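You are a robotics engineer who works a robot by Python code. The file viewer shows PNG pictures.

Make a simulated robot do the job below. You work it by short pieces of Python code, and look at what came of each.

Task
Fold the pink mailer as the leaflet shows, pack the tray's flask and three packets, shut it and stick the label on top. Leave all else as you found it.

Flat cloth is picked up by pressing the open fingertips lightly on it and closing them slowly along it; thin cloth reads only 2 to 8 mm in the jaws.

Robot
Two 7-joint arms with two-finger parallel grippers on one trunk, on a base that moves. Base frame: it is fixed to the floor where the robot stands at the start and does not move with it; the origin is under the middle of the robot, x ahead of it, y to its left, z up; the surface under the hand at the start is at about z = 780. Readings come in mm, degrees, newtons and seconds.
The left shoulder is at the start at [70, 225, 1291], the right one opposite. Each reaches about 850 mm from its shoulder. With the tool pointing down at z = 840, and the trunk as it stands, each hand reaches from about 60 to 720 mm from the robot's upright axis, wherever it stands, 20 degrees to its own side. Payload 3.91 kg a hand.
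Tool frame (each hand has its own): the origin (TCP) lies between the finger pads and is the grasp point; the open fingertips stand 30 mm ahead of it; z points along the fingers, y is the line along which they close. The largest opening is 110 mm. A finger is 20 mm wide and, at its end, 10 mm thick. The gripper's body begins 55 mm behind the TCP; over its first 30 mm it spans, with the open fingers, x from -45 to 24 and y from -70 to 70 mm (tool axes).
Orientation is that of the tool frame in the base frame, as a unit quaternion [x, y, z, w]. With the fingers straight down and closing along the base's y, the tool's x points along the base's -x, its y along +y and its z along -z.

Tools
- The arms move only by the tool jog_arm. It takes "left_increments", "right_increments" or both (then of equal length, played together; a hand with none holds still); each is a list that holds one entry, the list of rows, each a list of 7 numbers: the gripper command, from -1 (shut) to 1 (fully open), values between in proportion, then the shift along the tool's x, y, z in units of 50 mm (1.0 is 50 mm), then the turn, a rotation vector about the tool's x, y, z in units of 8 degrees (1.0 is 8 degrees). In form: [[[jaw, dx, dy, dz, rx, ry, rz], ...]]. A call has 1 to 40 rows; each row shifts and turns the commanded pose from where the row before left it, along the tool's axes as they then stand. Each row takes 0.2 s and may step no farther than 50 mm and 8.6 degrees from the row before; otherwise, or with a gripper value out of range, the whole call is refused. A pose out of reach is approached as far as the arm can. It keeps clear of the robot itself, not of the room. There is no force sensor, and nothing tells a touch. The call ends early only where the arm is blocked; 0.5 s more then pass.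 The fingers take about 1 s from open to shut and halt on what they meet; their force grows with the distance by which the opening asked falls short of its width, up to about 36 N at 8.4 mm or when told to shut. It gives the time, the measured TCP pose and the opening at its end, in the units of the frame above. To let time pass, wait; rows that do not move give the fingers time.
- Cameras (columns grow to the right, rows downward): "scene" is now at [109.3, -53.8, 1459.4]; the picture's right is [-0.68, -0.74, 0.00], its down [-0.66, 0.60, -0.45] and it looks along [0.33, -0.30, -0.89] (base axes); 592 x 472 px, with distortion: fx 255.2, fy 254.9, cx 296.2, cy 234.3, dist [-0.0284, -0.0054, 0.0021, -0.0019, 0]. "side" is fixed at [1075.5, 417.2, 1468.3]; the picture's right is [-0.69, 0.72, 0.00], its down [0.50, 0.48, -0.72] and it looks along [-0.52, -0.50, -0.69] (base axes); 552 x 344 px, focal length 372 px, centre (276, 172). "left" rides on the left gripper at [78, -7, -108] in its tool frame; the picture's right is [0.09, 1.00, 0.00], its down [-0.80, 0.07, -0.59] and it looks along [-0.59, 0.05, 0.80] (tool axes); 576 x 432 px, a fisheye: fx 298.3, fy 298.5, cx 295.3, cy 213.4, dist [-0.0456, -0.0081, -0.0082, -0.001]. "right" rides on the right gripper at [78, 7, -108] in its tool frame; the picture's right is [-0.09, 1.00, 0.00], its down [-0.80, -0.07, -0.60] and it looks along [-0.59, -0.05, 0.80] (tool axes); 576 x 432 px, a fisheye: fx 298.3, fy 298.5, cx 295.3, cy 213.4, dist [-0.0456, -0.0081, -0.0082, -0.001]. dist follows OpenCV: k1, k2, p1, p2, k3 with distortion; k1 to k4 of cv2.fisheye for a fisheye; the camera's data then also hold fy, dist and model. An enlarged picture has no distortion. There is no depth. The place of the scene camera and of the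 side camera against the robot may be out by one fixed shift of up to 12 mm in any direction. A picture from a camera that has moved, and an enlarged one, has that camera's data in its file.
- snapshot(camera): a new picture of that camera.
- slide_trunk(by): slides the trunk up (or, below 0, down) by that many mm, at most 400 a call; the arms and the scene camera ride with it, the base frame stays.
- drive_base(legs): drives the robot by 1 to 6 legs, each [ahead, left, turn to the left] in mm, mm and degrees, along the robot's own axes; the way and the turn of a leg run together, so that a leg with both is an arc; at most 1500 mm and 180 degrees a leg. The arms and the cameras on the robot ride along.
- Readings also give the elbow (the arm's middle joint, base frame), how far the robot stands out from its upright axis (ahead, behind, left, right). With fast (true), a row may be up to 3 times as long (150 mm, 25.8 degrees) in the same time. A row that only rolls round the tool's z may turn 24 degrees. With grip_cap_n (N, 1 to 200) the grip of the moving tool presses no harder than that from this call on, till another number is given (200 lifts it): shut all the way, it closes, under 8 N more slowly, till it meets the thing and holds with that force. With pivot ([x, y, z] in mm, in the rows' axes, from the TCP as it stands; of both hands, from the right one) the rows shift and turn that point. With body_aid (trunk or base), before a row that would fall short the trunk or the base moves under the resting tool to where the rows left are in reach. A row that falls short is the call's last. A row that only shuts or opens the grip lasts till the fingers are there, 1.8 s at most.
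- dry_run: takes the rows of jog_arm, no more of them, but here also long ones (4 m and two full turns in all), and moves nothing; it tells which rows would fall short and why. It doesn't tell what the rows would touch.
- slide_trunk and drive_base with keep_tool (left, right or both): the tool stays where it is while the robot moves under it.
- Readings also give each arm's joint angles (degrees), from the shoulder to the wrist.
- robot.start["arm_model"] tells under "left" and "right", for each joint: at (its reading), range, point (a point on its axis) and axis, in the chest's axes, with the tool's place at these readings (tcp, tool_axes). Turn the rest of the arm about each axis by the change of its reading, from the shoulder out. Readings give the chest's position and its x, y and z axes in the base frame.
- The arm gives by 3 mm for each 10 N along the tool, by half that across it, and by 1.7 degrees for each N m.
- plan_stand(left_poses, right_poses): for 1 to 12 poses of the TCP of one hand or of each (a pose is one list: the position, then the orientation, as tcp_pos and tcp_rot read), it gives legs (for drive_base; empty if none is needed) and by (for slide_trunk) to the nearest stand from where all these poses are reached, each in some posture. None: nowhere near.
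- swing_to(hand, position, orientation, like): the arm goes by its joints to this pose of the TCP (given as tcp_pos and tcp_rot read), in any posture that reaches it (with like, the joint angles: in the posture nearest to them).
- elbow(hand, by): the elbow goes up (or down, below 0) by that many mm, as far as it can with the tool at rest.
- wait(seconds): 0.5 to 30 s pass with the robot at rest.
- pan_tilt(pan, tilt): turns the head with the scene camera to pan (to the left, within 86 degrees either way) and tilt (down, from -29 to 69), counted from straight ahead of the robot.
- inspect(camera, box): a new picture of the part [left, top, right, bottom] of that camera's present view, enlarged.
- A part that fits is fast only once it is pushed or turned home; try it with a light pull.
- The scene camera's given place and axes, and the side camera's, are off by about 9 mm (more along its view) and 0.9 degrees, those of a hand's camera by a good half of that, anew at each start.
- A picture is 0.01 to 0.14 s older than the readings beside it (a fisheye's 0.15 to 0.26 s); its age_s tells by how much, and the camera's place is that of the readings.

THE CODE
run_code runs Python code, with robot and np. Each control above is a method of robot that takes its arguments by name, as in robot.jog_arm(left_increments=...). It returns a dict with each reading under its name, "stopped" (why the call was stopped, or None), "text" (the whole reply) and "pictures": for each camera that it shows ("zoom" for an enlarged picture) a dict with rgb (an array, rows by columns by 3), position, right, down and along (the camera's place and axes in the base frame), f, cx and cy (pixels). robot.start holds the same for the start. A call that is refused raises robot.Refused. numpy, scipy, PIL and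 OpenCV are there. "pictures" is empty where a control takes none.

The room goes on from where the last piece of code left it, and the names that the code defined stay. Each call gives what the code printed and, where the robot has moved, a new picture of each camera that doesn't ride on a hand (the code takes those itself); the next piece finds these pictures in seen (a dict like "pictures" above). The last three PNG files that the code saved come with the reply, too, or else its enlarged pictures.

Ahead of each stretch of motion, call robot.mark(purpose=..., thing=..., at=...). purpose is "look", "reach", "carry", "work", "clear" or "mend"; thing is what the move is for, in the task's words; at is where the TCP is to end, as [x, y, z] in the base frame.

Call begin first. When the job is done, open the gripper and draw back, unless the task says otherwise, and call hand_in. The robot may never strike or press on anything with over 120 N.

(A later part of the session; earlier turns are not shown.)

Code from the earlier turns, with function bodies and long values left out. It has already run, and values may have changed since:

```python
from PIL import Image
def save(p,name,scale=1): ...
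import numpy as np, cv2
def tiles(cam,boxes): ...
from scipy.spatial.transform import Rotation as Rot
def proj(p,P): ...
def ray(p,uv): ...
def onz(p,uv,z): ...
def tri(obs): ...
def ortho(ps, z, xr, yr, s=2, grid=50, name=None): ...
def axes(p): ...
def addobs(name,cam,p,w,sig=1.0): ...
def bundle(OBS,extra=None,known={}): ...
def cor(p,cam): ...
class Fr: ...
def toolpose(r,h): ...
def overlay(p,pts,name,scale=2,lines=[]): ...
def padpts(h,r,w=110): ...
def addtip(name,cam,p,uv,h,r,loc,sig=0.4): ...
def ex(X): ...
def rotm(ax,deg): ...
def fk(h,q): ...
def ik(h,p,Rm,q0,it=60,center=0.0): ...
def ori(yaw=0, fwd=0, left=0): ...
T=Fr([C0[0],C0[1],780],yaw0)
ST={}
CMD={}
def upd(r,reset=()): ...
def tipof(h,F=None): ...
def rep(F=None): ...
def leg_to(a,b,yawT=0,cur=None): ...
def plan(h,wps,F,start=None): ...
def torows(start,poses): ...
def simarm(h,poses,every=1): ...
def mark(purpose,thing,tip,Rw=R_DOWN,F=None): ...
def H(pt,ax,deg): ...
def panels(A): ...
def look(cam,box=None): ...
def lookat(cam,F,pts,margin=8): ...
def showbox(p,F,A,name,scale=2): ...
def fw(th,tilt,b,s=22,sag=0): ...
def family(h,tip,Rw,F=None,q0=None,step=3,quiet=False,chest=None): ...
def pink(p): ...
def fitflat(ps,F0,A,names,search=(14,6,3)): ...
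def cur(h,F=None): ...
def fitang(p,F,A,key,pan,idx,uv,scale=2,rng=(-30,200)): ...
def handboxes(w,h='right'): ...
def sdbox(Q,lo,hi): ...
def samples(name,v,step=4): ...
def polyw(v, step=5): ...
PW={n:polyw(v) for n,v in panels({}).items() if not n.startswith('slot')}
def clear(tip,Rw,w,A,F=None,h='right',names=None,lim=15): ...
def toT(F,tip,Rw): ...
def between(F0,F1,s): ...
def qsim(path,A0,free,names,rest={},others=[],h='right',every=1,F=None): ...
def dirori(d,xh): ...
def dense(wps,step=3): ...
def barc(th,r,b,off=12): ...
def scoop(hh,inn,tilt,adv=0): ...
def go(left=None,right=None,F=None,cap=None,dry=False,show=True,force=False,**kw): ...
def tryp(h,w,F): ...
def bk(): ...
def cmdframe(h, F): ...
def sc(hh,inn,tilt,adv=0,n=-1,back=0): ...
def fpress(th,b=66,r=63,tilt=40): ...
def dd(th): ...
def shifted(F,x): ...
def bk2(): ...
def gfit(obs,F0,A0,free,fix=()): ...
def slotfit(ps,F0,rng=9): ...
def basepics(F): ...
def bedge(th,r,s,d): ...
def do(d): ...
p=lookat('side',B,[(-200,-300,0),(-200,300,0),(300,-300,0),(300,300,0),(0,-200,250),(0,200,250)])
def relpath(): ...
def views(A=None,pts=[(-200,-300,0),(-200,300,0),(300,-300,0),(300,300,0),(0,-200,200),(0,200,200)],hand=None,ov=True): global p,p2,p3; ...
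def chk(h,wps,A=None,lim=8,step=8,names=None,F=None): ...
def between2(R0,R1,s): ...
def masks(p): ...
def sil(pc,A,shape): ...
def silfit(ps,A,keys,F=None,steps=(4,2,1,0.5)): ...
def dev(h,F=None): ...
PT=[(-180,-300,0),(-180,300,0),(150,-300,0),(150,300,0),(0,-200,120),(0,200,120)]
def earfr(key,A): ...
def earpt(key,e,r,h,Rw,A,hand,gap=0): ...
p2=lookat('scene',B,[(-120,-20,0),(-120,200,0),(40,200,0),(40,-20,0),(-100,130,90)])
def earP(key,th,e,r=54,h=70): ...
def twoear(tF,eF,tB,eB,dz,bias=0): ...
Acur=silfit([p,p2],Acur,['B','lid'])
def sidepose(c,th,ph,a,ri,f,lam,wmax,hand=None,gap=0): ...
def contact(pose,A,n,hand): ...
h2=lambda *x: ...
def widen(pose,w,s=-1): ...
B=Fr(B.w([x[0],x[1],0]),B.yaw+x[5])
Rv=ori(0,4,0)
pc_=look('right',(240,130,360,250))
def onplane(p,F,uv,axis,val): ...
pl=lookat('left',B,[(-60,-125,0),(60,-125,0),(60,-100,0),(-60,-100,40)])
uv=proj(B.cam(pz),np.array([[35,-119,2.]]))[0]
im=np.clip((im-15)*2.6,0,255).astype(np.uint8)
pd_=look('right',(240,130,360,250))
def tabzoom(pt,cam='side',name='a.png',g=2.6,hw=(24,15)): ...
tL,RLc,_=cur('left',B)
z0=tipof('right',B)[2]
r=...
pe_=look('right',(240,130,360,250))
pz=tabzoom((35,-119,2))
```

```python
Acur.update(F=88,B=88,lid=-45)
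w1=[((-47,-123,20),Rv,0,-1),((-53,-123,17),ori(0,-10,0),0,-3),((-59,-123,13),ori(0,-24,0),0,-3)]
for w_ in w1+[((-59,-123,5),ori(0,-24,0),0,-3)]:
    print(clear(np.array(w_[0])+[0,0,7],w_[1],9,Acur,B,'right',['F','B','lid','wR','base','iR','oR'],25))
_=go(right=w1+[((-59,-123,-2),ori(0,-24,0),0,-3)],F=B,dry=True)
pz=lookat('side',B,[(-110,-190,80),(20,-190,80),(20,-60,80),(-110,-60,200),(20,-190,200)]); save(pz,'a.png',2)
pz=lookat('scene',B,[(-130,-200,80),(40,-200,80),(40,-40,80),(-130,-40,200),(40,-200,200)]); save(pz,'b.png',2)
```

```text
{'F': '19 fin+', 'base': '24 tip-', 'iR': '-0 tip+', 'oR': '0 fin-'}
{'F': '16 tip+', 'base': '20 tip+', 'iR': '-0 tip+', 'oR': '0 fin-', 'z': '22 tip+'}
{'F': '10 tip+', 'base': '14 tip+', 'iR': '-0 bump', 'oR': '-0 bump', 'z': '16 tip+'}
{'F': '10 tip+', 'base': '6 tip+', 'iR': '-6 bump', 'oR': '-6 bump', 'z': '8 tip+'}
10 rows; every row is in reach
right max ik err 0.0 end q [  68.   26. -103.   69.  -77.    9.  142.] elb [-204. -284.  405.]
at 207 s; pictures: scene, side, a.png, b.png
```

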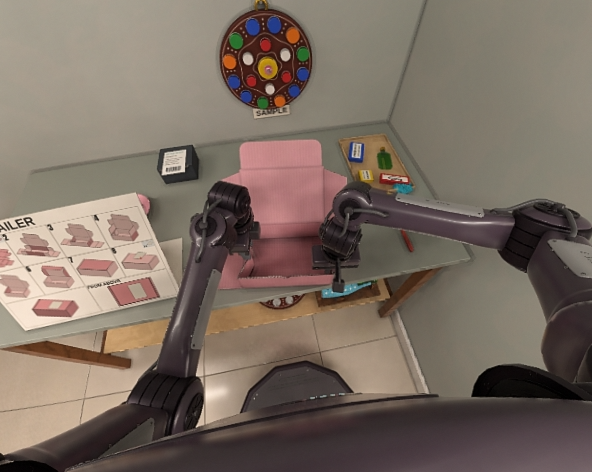

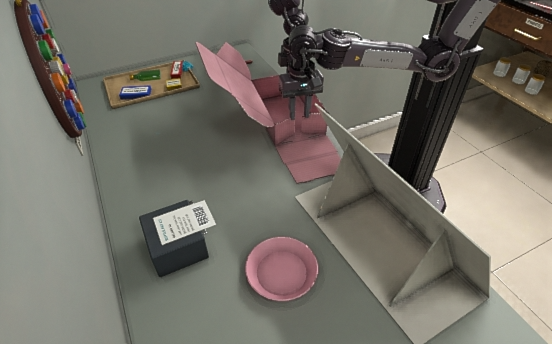

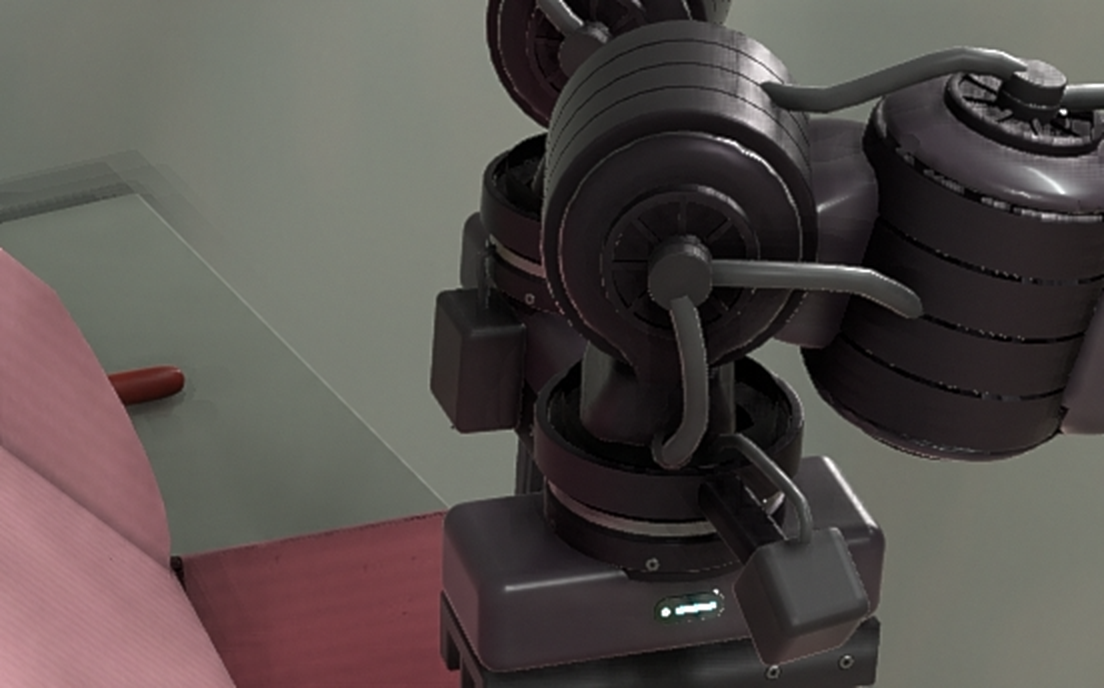

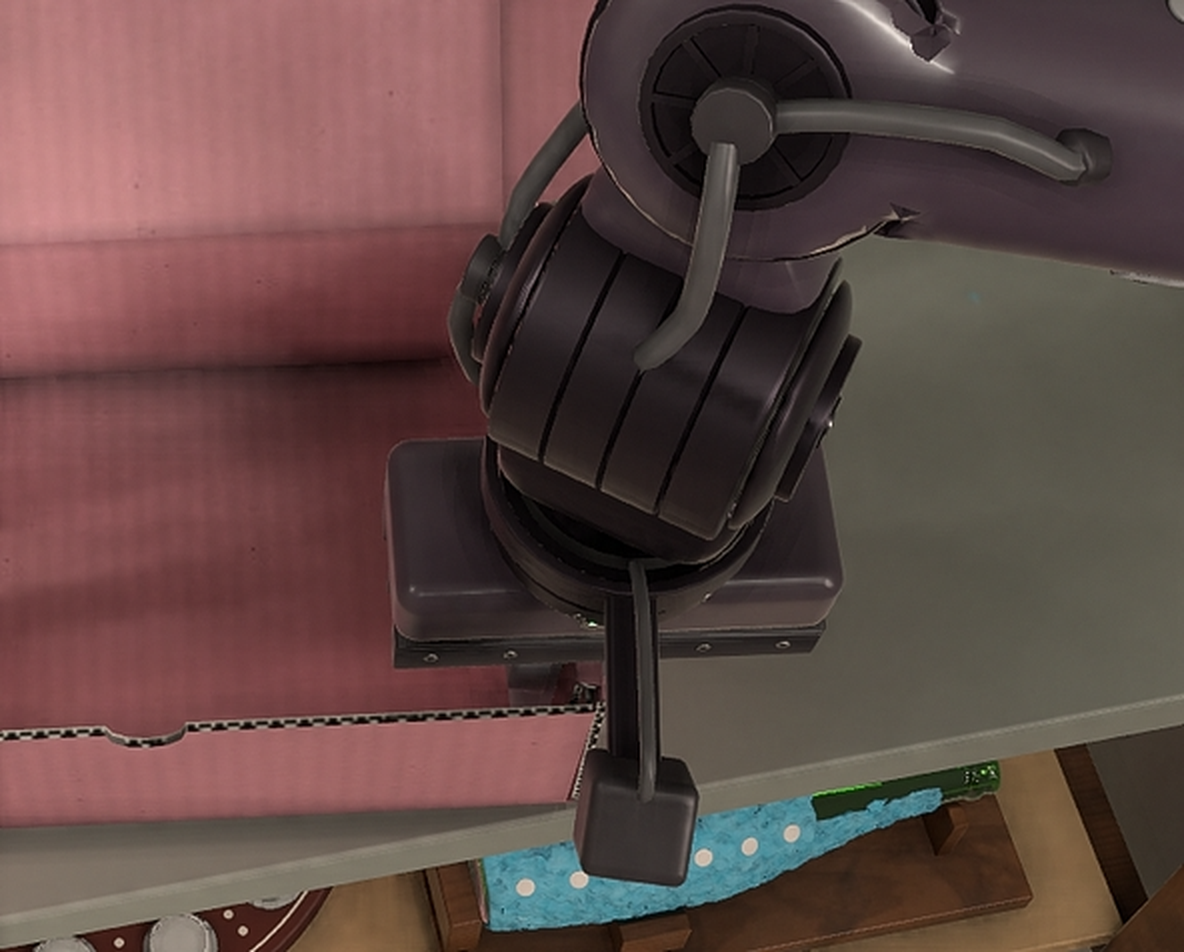

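```python
q=onplane(lookat('side',B,[(-110,-190,80),(20,-190,80),(20,-60,80),(-110,-60,200),(20,-190,200)]),B,(229,215),1,-99.5); t_=tipof('right',B); print('bump corner in tool axes from TCP',((q-(t_-30*Rv[:,2]))@Rv).round(1))
Rb=ori(0,-20,0)
mark('work','mailer right side wall top',(-57,-123,12),Rb,B)
r=go(right=[((-47,-123,20),Rv,0,-1),((-52,-123,18),ori(0,-8,0),0,-2),((-57,-123,15),Rb,0,-2)],F=B,cap=11,show=False)
print(tipof('right',B),dev('right'),ST['right_grip_width'])
for z in(10,5,1):
    r=go(right=[((-57,-123,z),Rb,0,-2)],F=B,cap=11,show=False)
    print(z,tipof('right',B),dev('right'),ST['right_grip_width'])
    if dev('right')[2]>14: break
pe_=look('right',(240,70,360,190)); save(pe_,'c.png')
pz=tabzoom((35,-119,2))
```

```text
bump corner in tool axes from TCP [-44.7  22.  -63.8]
[ -54.3 -119.7   18.3] [2.7 3.3 3.3] 9.1
10 [ -54.8 -119.7   17.4] [2.2 3.3 7.4] 9.1
5 [ -53.7 -118.5   13. ] [3.3 4.5 8. ] 9.1
1 [ -53.4 -119.6   11.4] [ 3.6  3.4 10.4] 9.6
at 211 s; pictures: scene, side, c.png, a.png
```

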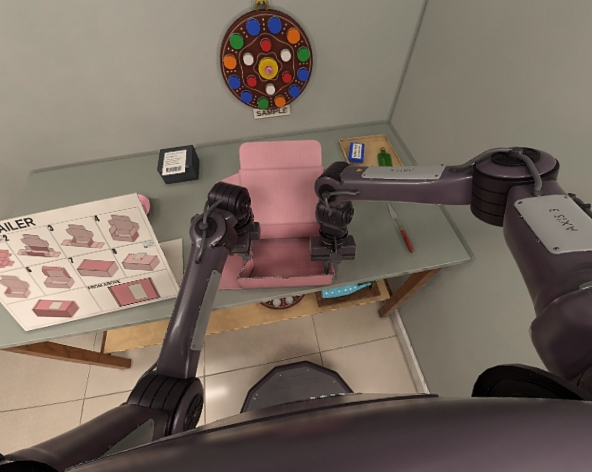

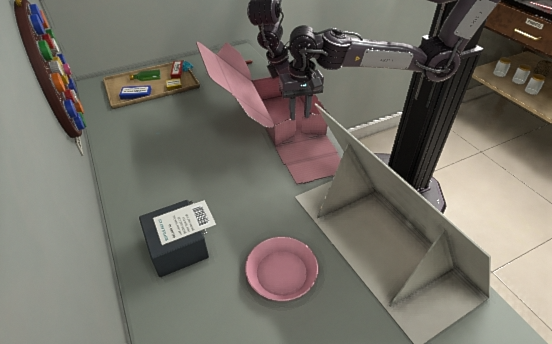

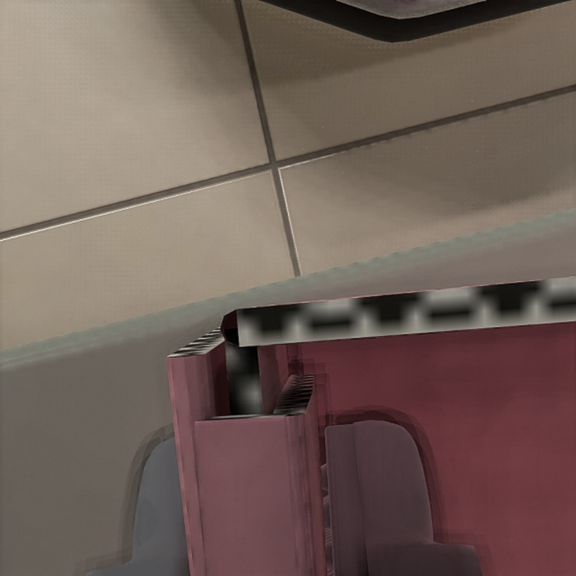

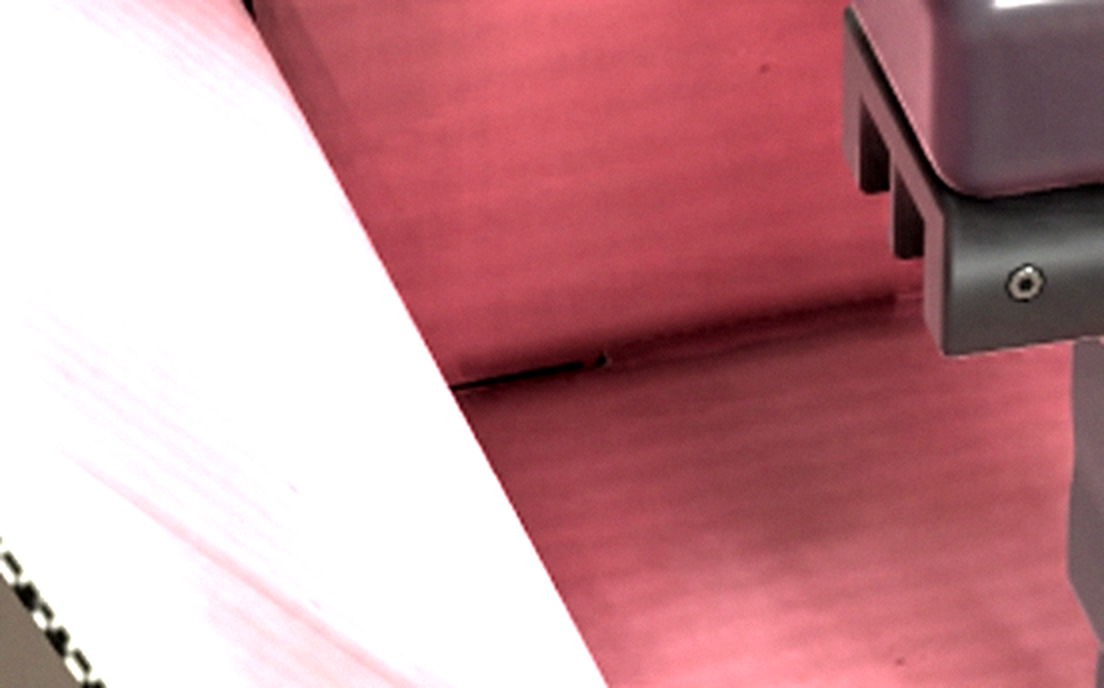

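```python
r=go(right=[((-57,-123,-3.5),Rb,0,-2)],F=B,cap=11,show=False)
print(tipof('right',B),dev('right'),ST['right_grip_width']); print([k for k in r.keys()])
pf_=look('right',(240,70,360,190)); Image.fromarray(np.hstack([pe_['rgb'],pf_['rgb']])).save('c.png')
pz=tabzoom((35,-119,2))
```

```text
[ -52.3 -119.7    8. ] [ 4.7  3.3 11.5] 9.6
['stopped', 'text', 'clock', 'left_tcp_pos', 'left_tcp_rot', 'left_grip_width', 'left_joint angles', 'left_elbow', 'right_tcp_pos', 'right_tcp_rot', 'right_grip_width', 'right_joint angles', 'right_elbow', "right joints allow a turn about the tool's z of", 'trunk travel left (down, up)', 'robot x, y, heading', 'stands out', 'chest position', 'chest axes', 'head pan, tilt', 'pictures']
at 211 s; pictures: scene, side, c.png, a.png
```

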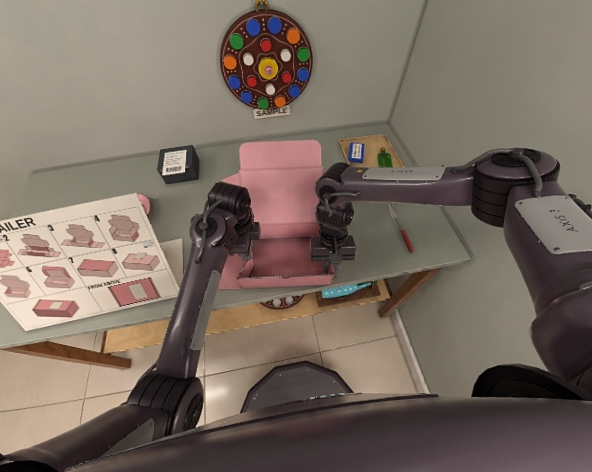

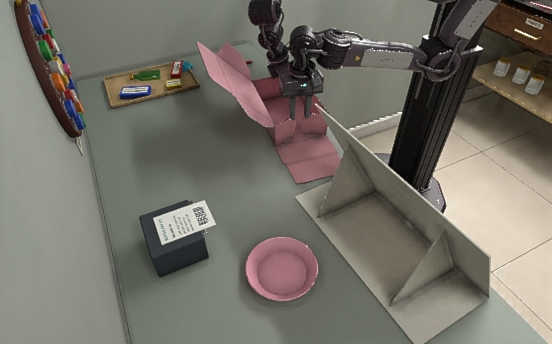

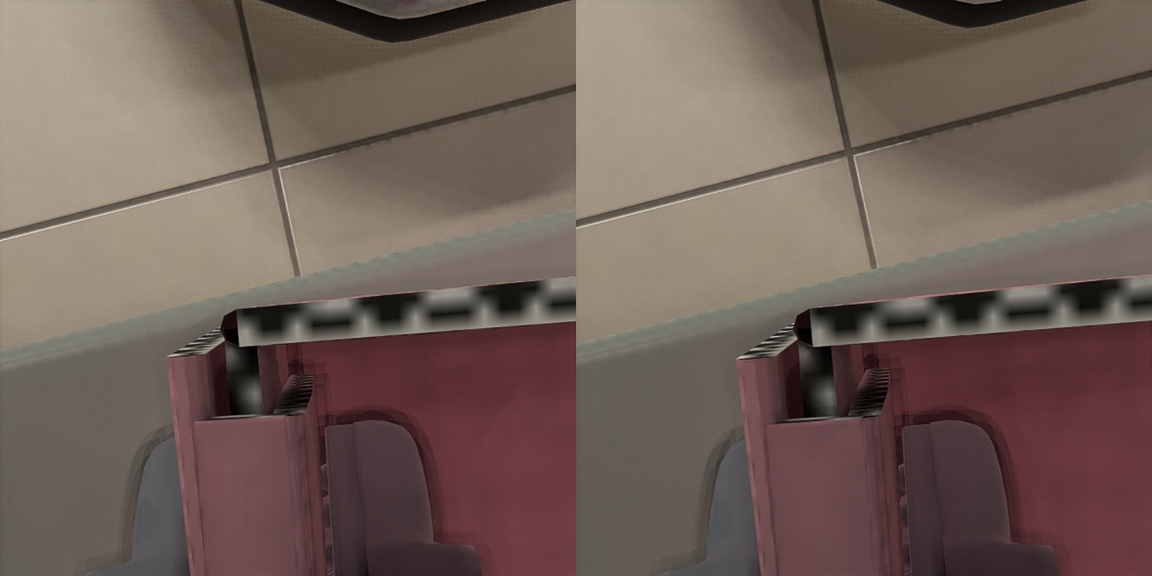

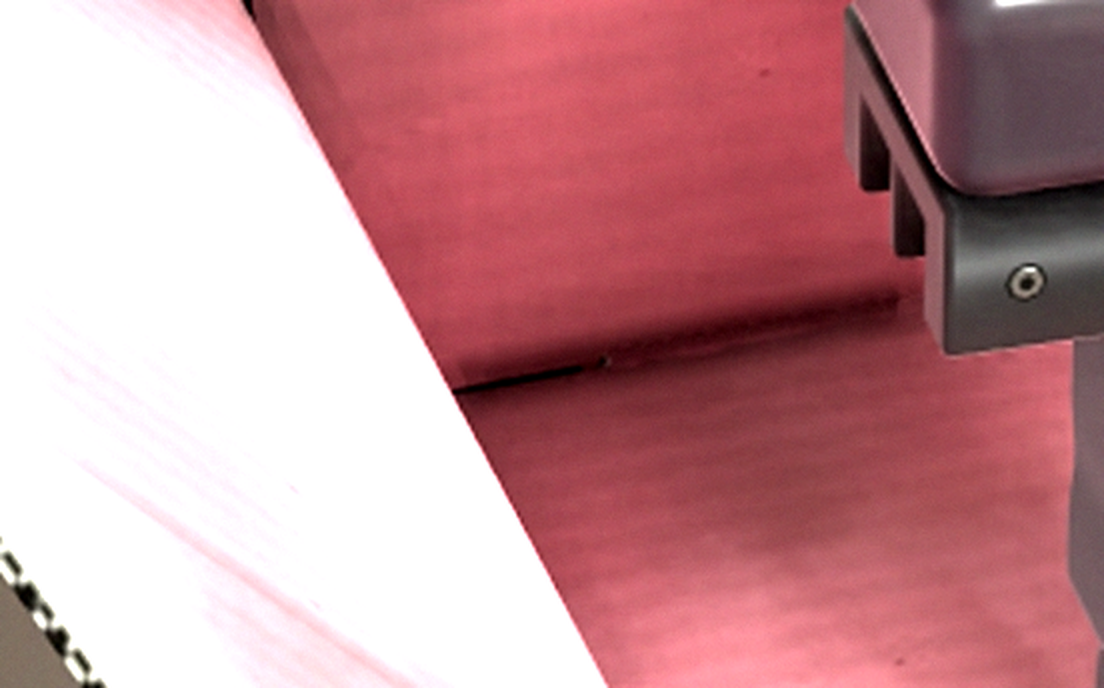

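```python
tR=tipof('right',B)
tL,RLc,_=cur('left',B)
RLs=ori(0,48,-22)
wL=[(tL+[0,4,18],RLc,36,-2),((-15,135,112),between2(RLc,RLs,0.15),24,-2),((-95,215,110),between2(RLc,RLs,0.7),0,-8),((-128,238,75),RLs,0,-4)]
wR=[((tR[0]-2,-121.5,5.5),Rb,0,-2)]
Acur.update(eFL=103,eBL=103,F=86,B=86,oL=0,iL=0)
chk('left',wL[1:],lim=10)
_=go(left=wL,right=wR,F=B,dry=True)
```

```text
left [ -2. 106.  70.] 31 {'eFL': '-3 tip-', 'eBL': '-2 tip+'}
left [ -4. 110.  76.] 30 {'eFL': '1 tip-', 'eBL': '5 tip+'}
left [ -6. 114.  82.] 29 {'eFL': '6 tip-'}
16 rows; left hand would fall short: row 11, 12, 13, 14, 15, 16 (row 11: the arm would meet the robot's body; short by 14.0 mm and 7.0 degrees; another posture of the arm reaches the last pose; with body_aid the robot looks for a place from which the rows are in reach)
left max ik err 103.3 end q [  -4.  -20.   25.  118.   77. -114. -108.] elb [-462.  182.  229.]
right max ik err 0.0 end q [  73.   28. -109.   76.  -71.    9.  147.] elb [-199. -293.  429.]
at 211 s; pictures: scene, side
```

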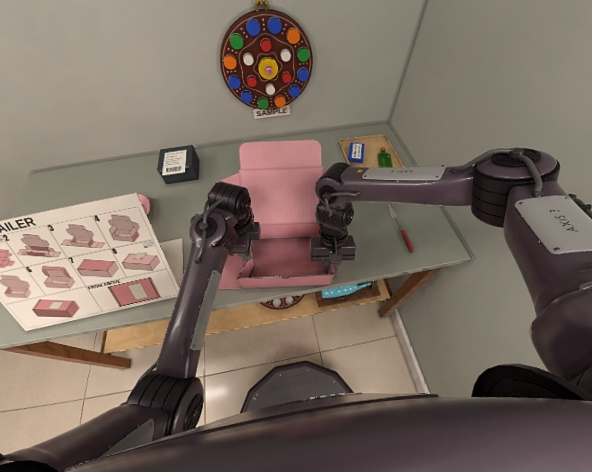

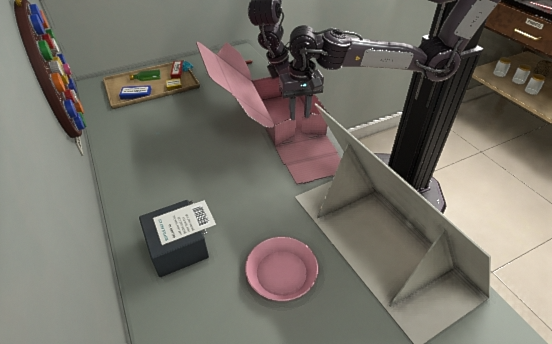

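```python
B2=Fr(T.w([-42,-5,0]),T.yaw)
SEQL=[(45,11,-36,42,35,42,10),(56,18,-38,46,29,45,24),(68,28,-40,49,23,46,42),(80,43,-42,51,18,47,60),(88,60,-44,52,14,47,74),(90,79,-45,52,11,45,80),(90,96,-46,52,9,41,90),(90,112,-46,52,7,34,90),(90,128,-46,52,6,27,90),(90,143,-46,52,5,19,90),(90,157,-46,52,4,12,90),(90,168,-46,52,4,6,90)]
SL=[sidepose('L',*s) for s in SEQL]
keys=[((-100,238,60),RLs),((-32,238,16),RLs),SL[0][:2],SL[4][:2],SL[8][:2],((-46,123,28),Rv),((-57,123,8),Rb)]
q0=np.array([4,62,-86,112,69,-28,57.])*[-1,1,1,1,1,1,1]
print(ST['left_joint angles'],ST['right_joint angles'])
for tip,Rw in keys:
    out=family('left',np.round(tip),Rw,B2,q0=[0,50,-75,115,40,-45,30])
```

```text
[13.5, -6.7, -17.8, 88.0, -10.2, -102.6, -72.5] [71.5, 29.1, -105.3, 77.6, -72.7, 4.6, 146.8]
left [-100  238   60] err 0.0 70
   [  66.   59. -145.  121.   50.  -38.   91.] elb [-319.  532.  431.] j5 [-349.  346.  217.]
   [  40.   68. -114.  122.   41.  -33.   82.] elb [-384.  551.  407.] j5 [-356.  340.  217.]
   [ 11.  69. -82. 122.  34. -30.  76.] elb [-433.  552.  388.] j5 [-360.  336.  217.]
   [-18.  62. -47. 123.  24. -27.  68.] elb [-496.  538.  363.] j5 [-364.  331.  217.]
   [-38.  44. -20. 123.   8. -25.  55.] elb [-581.  481.  325.] j5 [-368.  324.  217.]
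   [-44.  15.  -1. 123. -13. -25.  38.] elb [-645.  358.  289.] j5 [-373.  316.  214.]
   [-41. -14.  15. 122. -34. -30.  20.] elb [-637.  211.  279.] j5 [-377.  306.  207.]
left [-32 238  16] err 0.0 68
   [  70.   48. -145.  106.   39.  -37.  110.] elb [-271.  497.  428.] j5 [-271.  347.  184.]
   [  47.   59. -114.  107.   31.  -31.   96.] elb [-341.  527.  390.] j5 [-282.  341.  181.]
   [ 21.  60. -82. 107.  23. -28.  85.] elb [-399.  530.  357.] j5 [-289.  336.  179.]
   [ -6.  52. -47. 108.  13. -25.  72.] elb [-469.  508.  317.] j5 [-295.  330.  177.]
   [-23.  34. -20. 108.  -2. -23.  54.] elb [-542.  440.  272.] j5 [-300.  323.  174.]
   [-28.   7.   1. 107. -19. -26.  32.] elb [-583.  318.  241.] j5 [-306.  314.  168.]
   [-24. -20.  21. 106. -34. -33.  10.] elb [-559.  185.  245.] j5 [-311.  299.  161.]
left [-36. 223.  84.] err 0.0 74
   [  86.   64. -145.  114.   19.  -10.  127.] elb [-320.  544.  486.] j5 [-240.  390.  259.]
   [  58.   72. -111.  114.    7.   -8.  119.] elb [-371.  560.  448.] j5 [-243.  388.  259.]
   [ 28.  72. -75. 114.  -1.  -8. 113.] elb [-406.  560.  418.] j5 [-244.  388.  258.]
   [ -3.  65. -37. 114. -14.  -9. 104.] elb [-453.  546.  373.] j5 [-244.  389.  257.]
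   [-19.  43.  -8. 113. -35. -14.  90.] elb [-513.  483.  297.] j5 [-246.  392.  250.]
   [-19.  14.  12. 110. -59. -26.  73.] elb [-534.  357.  232.] j5 [-251.  395.  234.]
   [ -9. -13.  34. 107. -81. -43.  59.] elb [-488.  224.  219.] j5 [-257.  391.  210.]
left [-44. 109.  88.] err 0.0 58
   [  93.   42. -146.  107.    9.    2.  150.] elb [-230.  473.  509.] j5 [-160.  312.  284.]
   [  77.   52. -122.  107.   -7.    2.  139.] elb [-271.  508.  459.] j5 [-160.  312.  284.]
   [ 58.  56. -96. 107. -20.   1. 131.] elb [-307.  519.  413.] j5 [-158.  313.  284.]
   [ 38.  55. -71. 106. -31.  -2. 123.] elb [-341.  515.  368.] j5 [-156.  315.  282.]
   [ 19.  48. -45. 105. -45.  -7. 114.] elb [-377.  493.  318.] j5 [-153.  320.  277.]
   [  6.  32. -21. 102. -62. -18. 103.] elb [-417.  433.  258.] j5 [-152.  327.  265.]
   [  1.  13.  -2.  99. -78. -31.  93.] elb [-437.  347.  221.] j5 [-153.  333.  248.]
left [-46. 103.  40.] err 0.0 51
   [  97.   24. -145.  101.  -10.    0.  163.] elb [-182.  392.  529.] j5 [-119.  231.  301.]
   [  85.   35. -126.  100.  -25.   -3.  151.] elb [-207.  438.  477.] j5 [-116.  233.  301.]
   [  69.   41. -105.   99.  -38.   -8.  141.] elb [-238.  461.  423.] j5 [-111.  237.  299.]
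   [ 53.  42. -83.  97. -49. -14. 131.] elb [-270.  464.  371.] j5 [-107.  243.  294.]
   [ 37.  38. -60.  95. -60. -22. 123.] elb [-305.  450.  320.] j5 [-103.  251.  287.]
   [ 23.  29. -39.  93. -70. -33. 113.] elb [-341.  415.  272.] j5 [-102.  260.  275.]
   [ 13.  14. -18.  91. -81. -49. 103.] elb [-378.  348.  232.] j5 [-104.  269.  255.]
left [-46 123  28] err 0.0 54
   [  16.    2.  -47.   84.   83. -101.  -37.] elb [-363.  276.  229.] j5 [-161.   74.  230.]
   [ 10.   2. -40.  91.  56. -97. -16.] elb [-394.  279.  220.] j5 [-174.   97.  234.]
   [  5.   2. -33.  95.  28. -95.   5.] elb [-416.  280.  216.] j5 [-177.  124.  235.]
   [  3.   1. -26.  96.  -0. -95.  26.] elb [-427.  274.  214.] j5 [-170.  150.  236.]
   [  3.  -3. -18.  94. -31. -95.  49.] elb [-424.  260.  215.] j5 [-152.  174.  237.]
   [  6.  -6. -11.  90. -59. -97.  70.] elb [-408.  242.  219.] j5 [-128.  188.  237.]
left [-57 123   8] err 0.0 39
   [  23.   -4.  -36.   65.   58. -115.  -26.] elb [-328.  245.  245.] j5 [-92.  88. 206.]
   [  19.   -6.  -29.   69.   41. -112.  -12.] elb [-346.  241.  238.] j5 [-97. 103. 212.]
   [  16.   -7.  -23.   72.   23. -110.    1.] elb [-360.  234.  233.] j5 [-99. 119. 215.]
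   [  14.   -9.  -16.   74.    4. -109.   14.] elb [-368.  225.  232.] j5 [-97. 136. 215.]
   [  14.  -12.   -9.   73.  -14. -110.   28.] elb [-369.  214.  234.] j5 [-91. 151. 212.]
   [  15.  -14.   -3.   72.  -29. -111.   39.] elb [-365.  204.  238.] j5 [-84. 162. 209.]
   [  18.  -18.    7.   66.  -53. -114.   57.] elb [-351.  188.  248.] j5 [-70. 175. 200.]
at 211 s; pictures: none, as the robot has not moved
```

```python
def armpose(h,q):
    ch=np.array(ST['chest position']); A=np.array(ST['chest axes']).T
    p0,R0_,_,_=fk(h,np.array(ST[h+'_joint angles'],float)); off=A.T@(toolpose(ST,h)[0]-ch)-p0
    p_,R_,pts,_=fk(h,np.array(q,float)); return A@(p_+off)+ch,A@R_,pts@A.T+ch
def solve(h,tip,Rw,F,q):
    ch=np.array(ST['chest position']); A=np.array(ST['chest axes']).T
    p0,R0_,_,_=fk(h,np.array(ST[h+'_joint angles'],float)); off=A.T@(toolpose(ST,h)[0]-ch)-p0
    q,e,pts=ik(h,A.T@(F.w(np.array(tip,float)-30*Rw[:,2])-ch)-off,A.T@F.R@Rw,np.array(q,float)); return q,e,T.l(pts@A.T+ch)
q1,e,_=solve('left',(-8,128,125),RLc,B,ST['left_joint angles']); print(q1.round(),e)
q2,e,pts=solve('left',(-125,238,105),RLs,B2,[11,69,-82,122,34,-30,76]); print(q2.round(),e,pts[3].round())
for s in np.linspace(0,1,11):
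    P_,R_,pts=armpose('left',q1+(q2-q1)*s); tip=B.l(P_+30*R_[:,2])
    print(round(s,1),tip.round(),'wrist T',T.l(pts[5]).round(),'elb',T.l(pts[3]).round(),clear(tip,B.R.T@R_,20,Acur,B,'left',None,40))
q=q2
for tip,Rw,w in dense([((-125,238,105),RLs,0),((-32,238,16),RLs,0)]+SL+[((-46,123,28),Rv,0),((-57,123,8),Rb,0)],12):
    q,e,pts=solve('left',tip,Rw,B2,q)
    if e>1 or np.random.rand()<0.2: print(np.round(tip),q.round(),round(e,1),pts[3].round())
print(q.round(),e)
```

```text
[  14.   -8.  -14.   96.  -11. -112.  -76.] 0.004744682275167005
[  9.  76. -83. 133.  39. -32.  72.] 0.0009768430629047676 [-443.  566.  421.]
0.0 [ -8. 128. 125.] wrist T [-42. 139. 346.] elb [-368.  234.  230.] {}
0.1 [ 12. 147. 127.] wrist T [-58. 142. 345.] elb [-371.  275.  226.] {}
0.2 [ 25. 160. 129.] wrist T [-78. 144. 337.] elb [-375.  317.  227.] {}
0.3 [ 31. 166. 130.] wrist T [-102.  147.  324.] elb [-380.  358.  234.] {}
0.4 [ 27. 168. 129.] wrist T [-129.  154.  307.] elb [-387.  397.  246.] {}
0.5 [ 15. 168. 124.] wrist T [-159.  165.  289.] elb [-395.  435.  264.] {}
0.6 [ -7. 168. 116.] wrist T [-192.  182.  271.] elb [-404.  469.  286.] {}
0.7 [-36. 171. 109.] wrist T [-227.  204.  256.] elb [-413.  500.  314.] {}
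0.8 [-71. 177. 103.] wrist T [-262.  230.  245.] elb [-423.  527.  346.] {'F': '38 tip-', 'eFL': '39 tip-'}
0.9 [-109.  188.  101.] wrist T [-298.  259.  240.] elb [-433.  549.  382.] {}
1.0 [-148.  203.  105.] wrist T [-333.  289.  243.] elb [-443.  566.  421.] {}
[-108.  238.   89.] [ 11.  73. -82. 129.  35. -32.  75.] 0.0 [-438.  561.  409.]
[-100.  238.   81.] [ 12.  72. -81. 127.  33. -32.  76.] 0.0 [-435.  559.  403.]
[-57. 238.  40.] [ 15.  65. -79. 115.  26. -29.  82.] 0.0 [-418.  543.  373.]
[-40. 238.  24.] [ 17.  62. -78. 110.  24. -28.  83.] 0.0 [-411.  535.  361.]
[-32. 238.  16.] [ 17.  60. -78. 108.  22. -27.  84.] 0.0 [-407.  530.  355.]
[-35. 226.  71.] [ 23.  71. -72. 114.   1. -13. 107.] 0.0 [-411.  557.  408.]
[-37. 216.  90.] [ 25.  73. -70. 115.  -5.  -7. 114.] 0.0 [-409.  561.  418.]
[-38. 204. 101.] [ 28.  72. -69. 115. -12.  -4. 118.] 0.0 [-404.  560.  419.]
[-44. 105.  79.] [ 38.  54. -71. 105. -34.  -3. 123.] 0.0 [-337.  510.  364.]
[-45. 102.  69.] [ 39.  52. -71. 102. -35.  -2. 122.] 0.0 [-330.  503.  359.]
[-46. 100.  55.] [ 41.  49. -73. 100. -39.  -5. 123.] 0.0 [-318.  493.  356.]
[-46. 102.  45.] [ 46.  44. -75.  98. -48. -13. 127.] 0.0 [-293.  474.  356.]
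[-46. 103.  40.] [ 48.  41. -76.  97. -53. -16. 129.] 0.0 [-281.  464.  356.]
[-46. 108.  34.] [ 51.  37. -78.  95. -60. -22. 134.] 0.0 [-262.  444.  358.]
[-46. 111.  32.] [ 53.  34. -79.  93. -65. -25. 137.] 0.0 [-250.  430.  359.]
[-46. 114.  30.] [ 55.  31. -80.  91. -69. -27. 140.] 0.0 [-240.  416.  360.]
[-46. 116.  29.] [ 55.  29. -81.  90. -71. -28. 141.] 0.0 [-235.  410.  361.]
[-48. 123.  24.] [ 60.  22. -86.  82. -79. -25. 146.] 0.0 [-211.  373.  373.]
[ 67.   9. -97.  55. -82.   2. 137.] 0.006286261859153042
at 211 s; pictures: none, as the robot has not moved
```

```python
mark('clear','mailer left ears',(-8,128,125),RLc,B)
r=go(left=[(tL+[0,3,20],RLc,36,-2),((-8,128,125),RLc,0,-2)],right=[((tR[0]-2.5,-122.5,6.0),Rb,0,-2)],F=B,show=False)
r=go(right=[((tR[0]-2.5,-122.5,6.0),Rb,0,-1)],F=B,cap=34,show=False)
def swing(h,tip,Rw,F,like):
    P_=F.w(np.array(tip,float)-30*Rw[:,2]); qq=Rot.from_matrix(F.R@Rw).as_quat()
    r=upd(robot.swing_to(hand=h,position=P_.round(1).tolist(),orientation=qq.round(5).tolist(),like=[float(v) for v in like]))
    CMD[h][0]=P_; CMD[h][1]=F.R@Rw
    print([l for l in r['text'].split('\n') if not any(l.startswith(s) for s in('clock','left','right','trunk','robot x','stands','chest','head'))]); return r
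q2,e,pts=solve('left',(-130,240,78),RLs,B2,[11,69,-82,122,34,-30,76])
mark('reach','mailer left side wall',(-130,240,78),RLs,B2)
r=swing('left',(-130,240,78),RLs,B2,q2); rep(B)
views(hand='left',pts=PT)
```

```text
[]
left tip [-154.3  205.1   78.4] cmd [-153.7  204.    78. ] rot err [0.1 0.1 0. ] w 0.1 q [  7.  73. -83. 129.  41. -29.  71.] elb [-444.  559.  406.]
right tip [ -51.1 -118.9    7.8] cmd [ -54.8 -122.5    6. ] rot err [ 0.3 -1.4 -0. ] w 8.6 q [  72.   30. -105.   78.  -73.    5.  147.] elb [-203. -306.  422.]
chest [-524.7   52.4  512.2] clock 219.0 stopped None
at 219 s; pictures: scene, side, a.png, b.png, c.png
```

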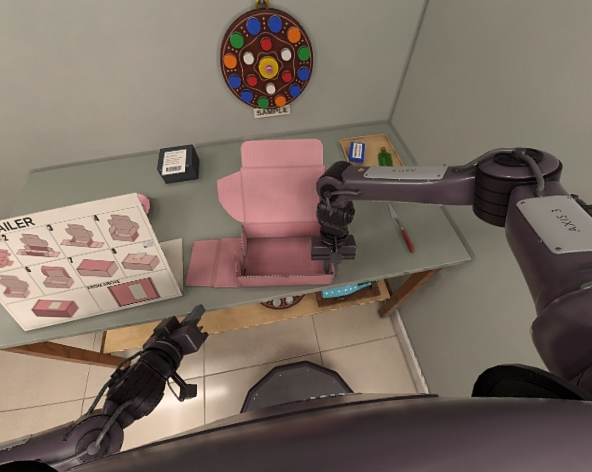

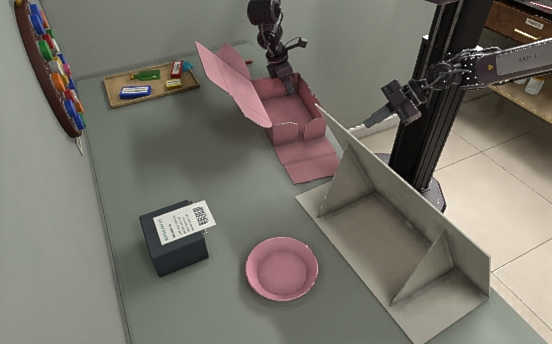

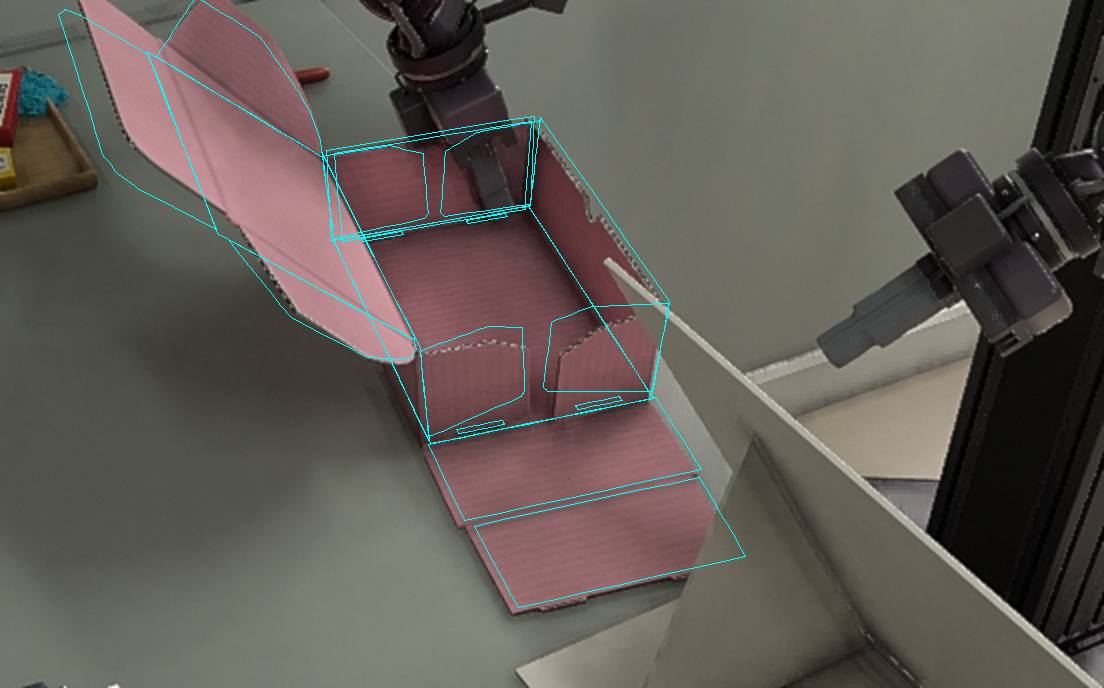

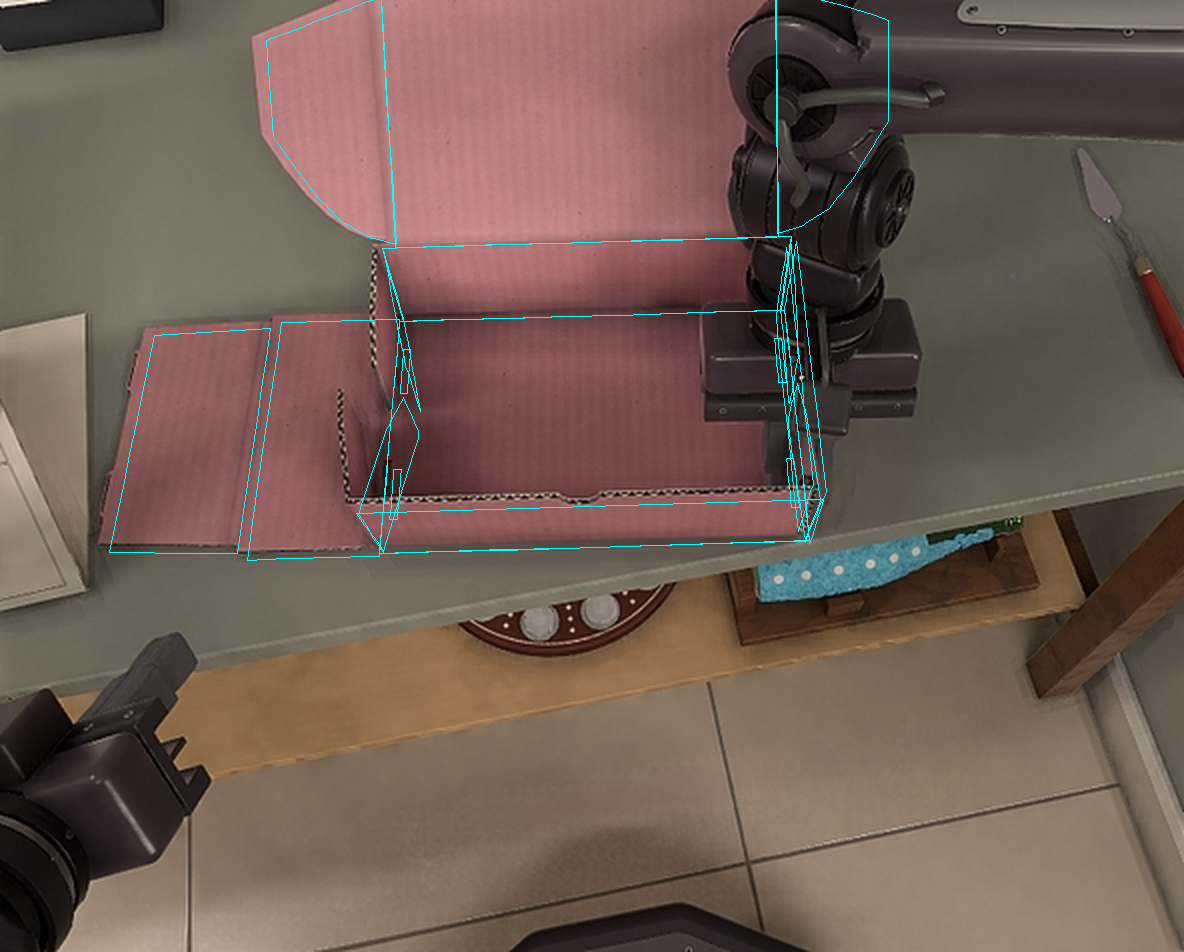

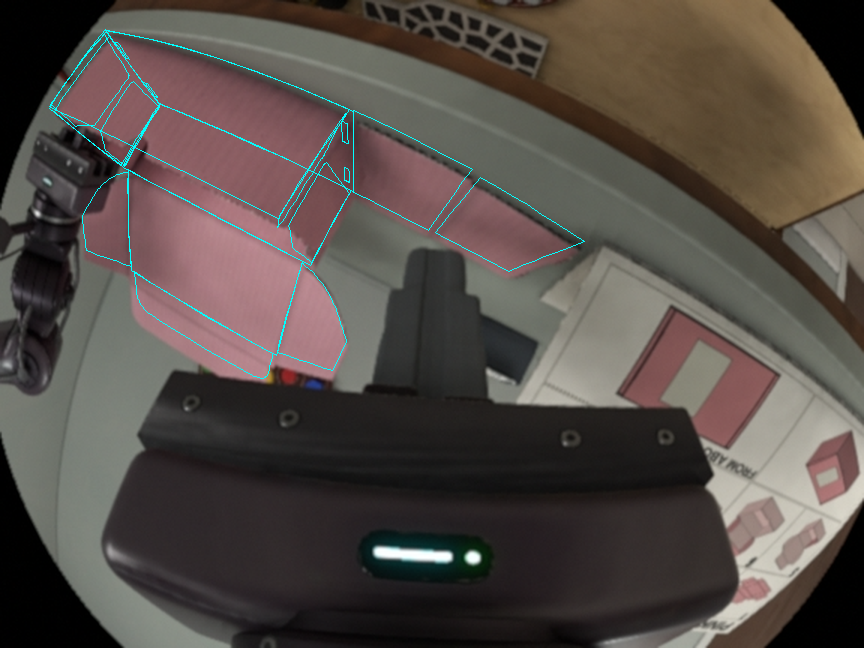

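```python
obs=[(p2,'F',2,h2(347,501)),(p2,'F',1,h2(814,488)),(p2,'B',2,h2(375,245)),(p2,'iL',2,h2(146,328)),(p2,'iL',1,h2(100,543)),(p2,'oL',2,h2(273,317)),(p2,'oL',1,h2(240,550)),
     (p,'iL',2,h2(512,613)),(p,'oL',2,h2(458,526)),(p,'oL',3,h2(421,445)),(p,'B',2,h2(416,353)),(p,'F',1,h2(540,127)),(p,'B',1,h2(322,158)),(p2,'eFL',3,h2(340,390)),(p,'eFL',3,h2(561,357)),(p,'eBL',3,h2(522,347))]
print(panels({})['eFL'])
obs=[o if o[1][0]!='e' else (o[0],o[1],3,o[3]) for o in obs]
x,res=gfit(obs,B,Acur,['oL','F','B','eFL','eBL']); print(x.round(1),res.round(1))
```

```text
[[ -82.5  123.     1. ]
 [ -82.5  195.     1. ]
 [ -86.   198.     1. ]
 [-138.5  198.     1. ]
 [-151.   173.     1. ]
 [-154.   123.     1. ]]
[ 4.4  5.3 -0.7  0.4  0.1 -0.3  0.1 87.  87.6 78.6 96.2] [0.5 2.3 0.6 1.  0.4 1.5 1.1 0.4 0.4 3.6 0.8 4.  0.7 0.4 0.6 4. ]
at 219 s; pictures: none, as the robot has not moved
```

```python
B=Fr(B.w([x[0],x[1],0]),B.yaw+x[5]); Acur.update(F=87,B=87.5,eFL=78,eBL=90,lid=-40)
gR=cur('right',B); print(gR[0],tipof('right',B),T.l(B.o),B.yaw-T.yaw)
PV=np.array([0,-127.3,0])
def tilted(pose,ang,lift,F0=None,s=1):
    """pose given in the box's own axes -> in B2, with the box part-way (s) from B to B2, tipped and lifted"""
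    Rt=rotm([1,0,0],ang); tip=PV+Rt@(np.array(pose[0])-PV)+[0,0,lift]; Rw=Rt@pose[1]
    Fm=Fr(B.o+(B2.o-B.o)*s,B.yaw+(B2.yaw-B.yaw)*s); return B2.l(Fm.w(tip)),B2.R.T@Fm.R@Rw
def inbox(tip,Rw,ang,lift):
    Rt=rotm([1,0,0],ang); return PV+Rt.T@(np.array(tip,float)-[0,0,lift]-PV),Rt.T@Rw
wR=[tilted(gR,2,8,s=0.05)+(0,-2),tilted(gR,10.5,10,s=1)+(0,-5)]
wL=[(cur('left',B2)[0],RLs,0,-5),((-108,238,50),RLs,0,-2),((-62,236,22),RLs,0,-2),((-36,234,16),RLs,0,-2)]
for tip,Rw,w in dense([w_[:3] for w_ in wL],10):
    t_,R_=inbox(tip,Rw,10.5,10); print(tip.round(),clear(t_,R_,0,Acur,None,'left',['oL','iL','F','eFL'],15),clear(tip,Rw,0,Acur,B2,'left',['base'],15))
_=go(left=wL,right=wR,F=B2,dry=True)
```

```text
[ -58.6 -128.1    6. ] [ -54.9 -124.5    7.8] [-46.1  14.5   0. ] -9.057394681990253
[-125.  240.   71.] {'z': '-19 tip+'} {}
[-119.  239.   64.] {'z': '-25 tip+'} {}
[-114.  238.   57.] {'z': '-32 tip+'} {}
[-108.  238.   50.] {'z': '-39 tip+'} {}
[-100.  238.   45.] {'z': '-43 tip+'} {}
[-93. 237.  41.] {'z': '-48 tip+'} {}
[-85. 237.  36.] {'z': '-52 tip+'} {}
[-77. 237.  31.] {'z': '-57 tip+'} {}
[-70. 236.  27.] {'z': '-62 tip+'} {}
[-62. 236.  22.] {'z': '-66 tip+'} {'z': '11 tip+'}
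[-53. 235.  20.] {'z': '-68 tip+'} {'z': '9 tip+'}
[-45. 235.  18.] {'iL': '9 bump', 'z': '-70 tip+'} {'z': '7 tip+'}
[-36. 234.  16.] {'iL': '1 bump', 'z': '-72 tip+'} {'z': '5 tip+'}
11 rows; every row is in reach
left max ik err 0.0 end q [ 16.  60. -78. 109.  23. -28.  83.] elb [-409.  530.  352.]
right max ik err 0.0 end q [  75.   34. -110.   73.  -69.   17.  128.] elb [-208. -320.  441.]
at 219 s; pictures: scene, side
```

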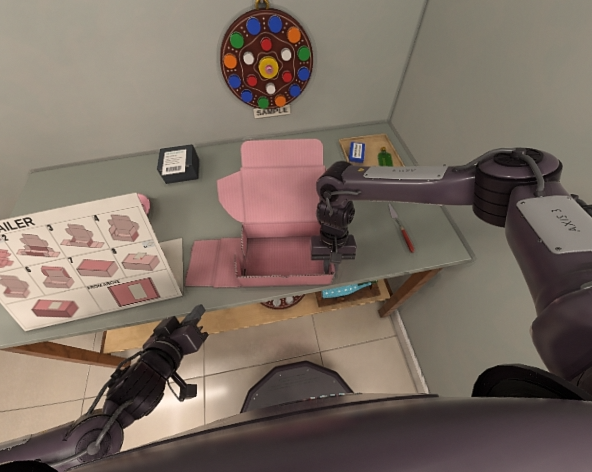

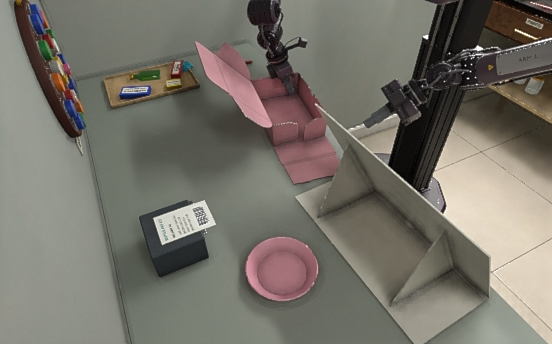

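```python
wL=[(cur('left',B2)[0],RLs,0,-5),((-108,238,50),RLs,0,-2),((-66,236,28),RLs,0,-2),((-43,234,22),RLs,0,-1)]
mark('work','mailer (tip it to get under the left side wall)',wR[-1][0],wR[-1][1],B2)
r=go(left=wL,right=wR,F=B2)
B_old=B; B=B2
views(hand='left',pts=PT,ov=False)
def touch(pose,ang,lift,c='L',hand='left',k=0.25):
    t_,R_=inbox(pose[0],pose[1],ang,lift); hb=handboxes(pose[2],hand); hb['bump']=((-45,-22,-108),(-24,22,-63))
    for th in np.arange(89,-1,-0.5):
        A={'o'+c:th,'i'+c:k*th}; P=panels(A); best=(99,)
        for n in('i'+c,'o'+c):
            pts=PW[n]@P[n]; Q=(pts-(t_-30*R_[:,2]))@R_
            for kk,b in hb.items():
                D=sdbox(Q,*b)-1.25
                if D.min()<best[0]: j=D.argmin(); best=(D.min(),n,kk,round(pts[j,0]),round(np.linalg.norm((pts[j]-(P[n][0]+P[n][3])/2)[1:])),round(30-Q[j,2]))
        if best[0]<=0: return th,best[1:]
    return None
mid=[((-43,234,30),ori(0,47,-24),0,7,7),((-43,234,40),ori(0,45,-27),0,3.5,4),((-43,233,52),ori(0,43,-31),0,0,0),((-42,230,66),ori(0,39,-37),4,0,0),(SL[0][0]+[-4,0,0],SL[0][1],10,0,0)]
for m in mid: print(m[0],touch(m[:3],m[3],m[4]))
```

```text
left tip [-43.7 233.2  21.6] cmd [-43. 234.  22.] rot err [0.1 0.1 0. ] w 0.1 q [ 16.  61. -80. 111.  26. -28.  82.] elb [-408.  531.  360.]
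right tip [ -57.9 -128.3   15.4] cmd [ -58.6 -129.2   15.8] rot err [ 0.2  0.3 -0.3] w 8.6 q [  73.   34. -107.   73.  -70.   15.  127.] elb [-210. -324.  431.]
chest [-523.6   52.5  511.2] clock 222.2 stopped None
(-43, 234, 30) (np.float64(10.5), ('iL', 'fin-', -75, 36, 53))
(-43, 234, 40) (np.float64(24.5), ('iL', 'fin-', -74, 51, 55))
(-43, 233, 52) (np.float64(36.0), ('iL', 'fin-', -74, 71, 56))
(-42, 230, 66) (np.float64(38.5), ('iL', 'fin-', -70, 75, 50))
[-40.  222.9  84.2] (np.float64(44.5), ('iL', 'fin-', -61, 62, 27))
at 222 s; pictures: scene, side, a.png, b.png, c.png
```

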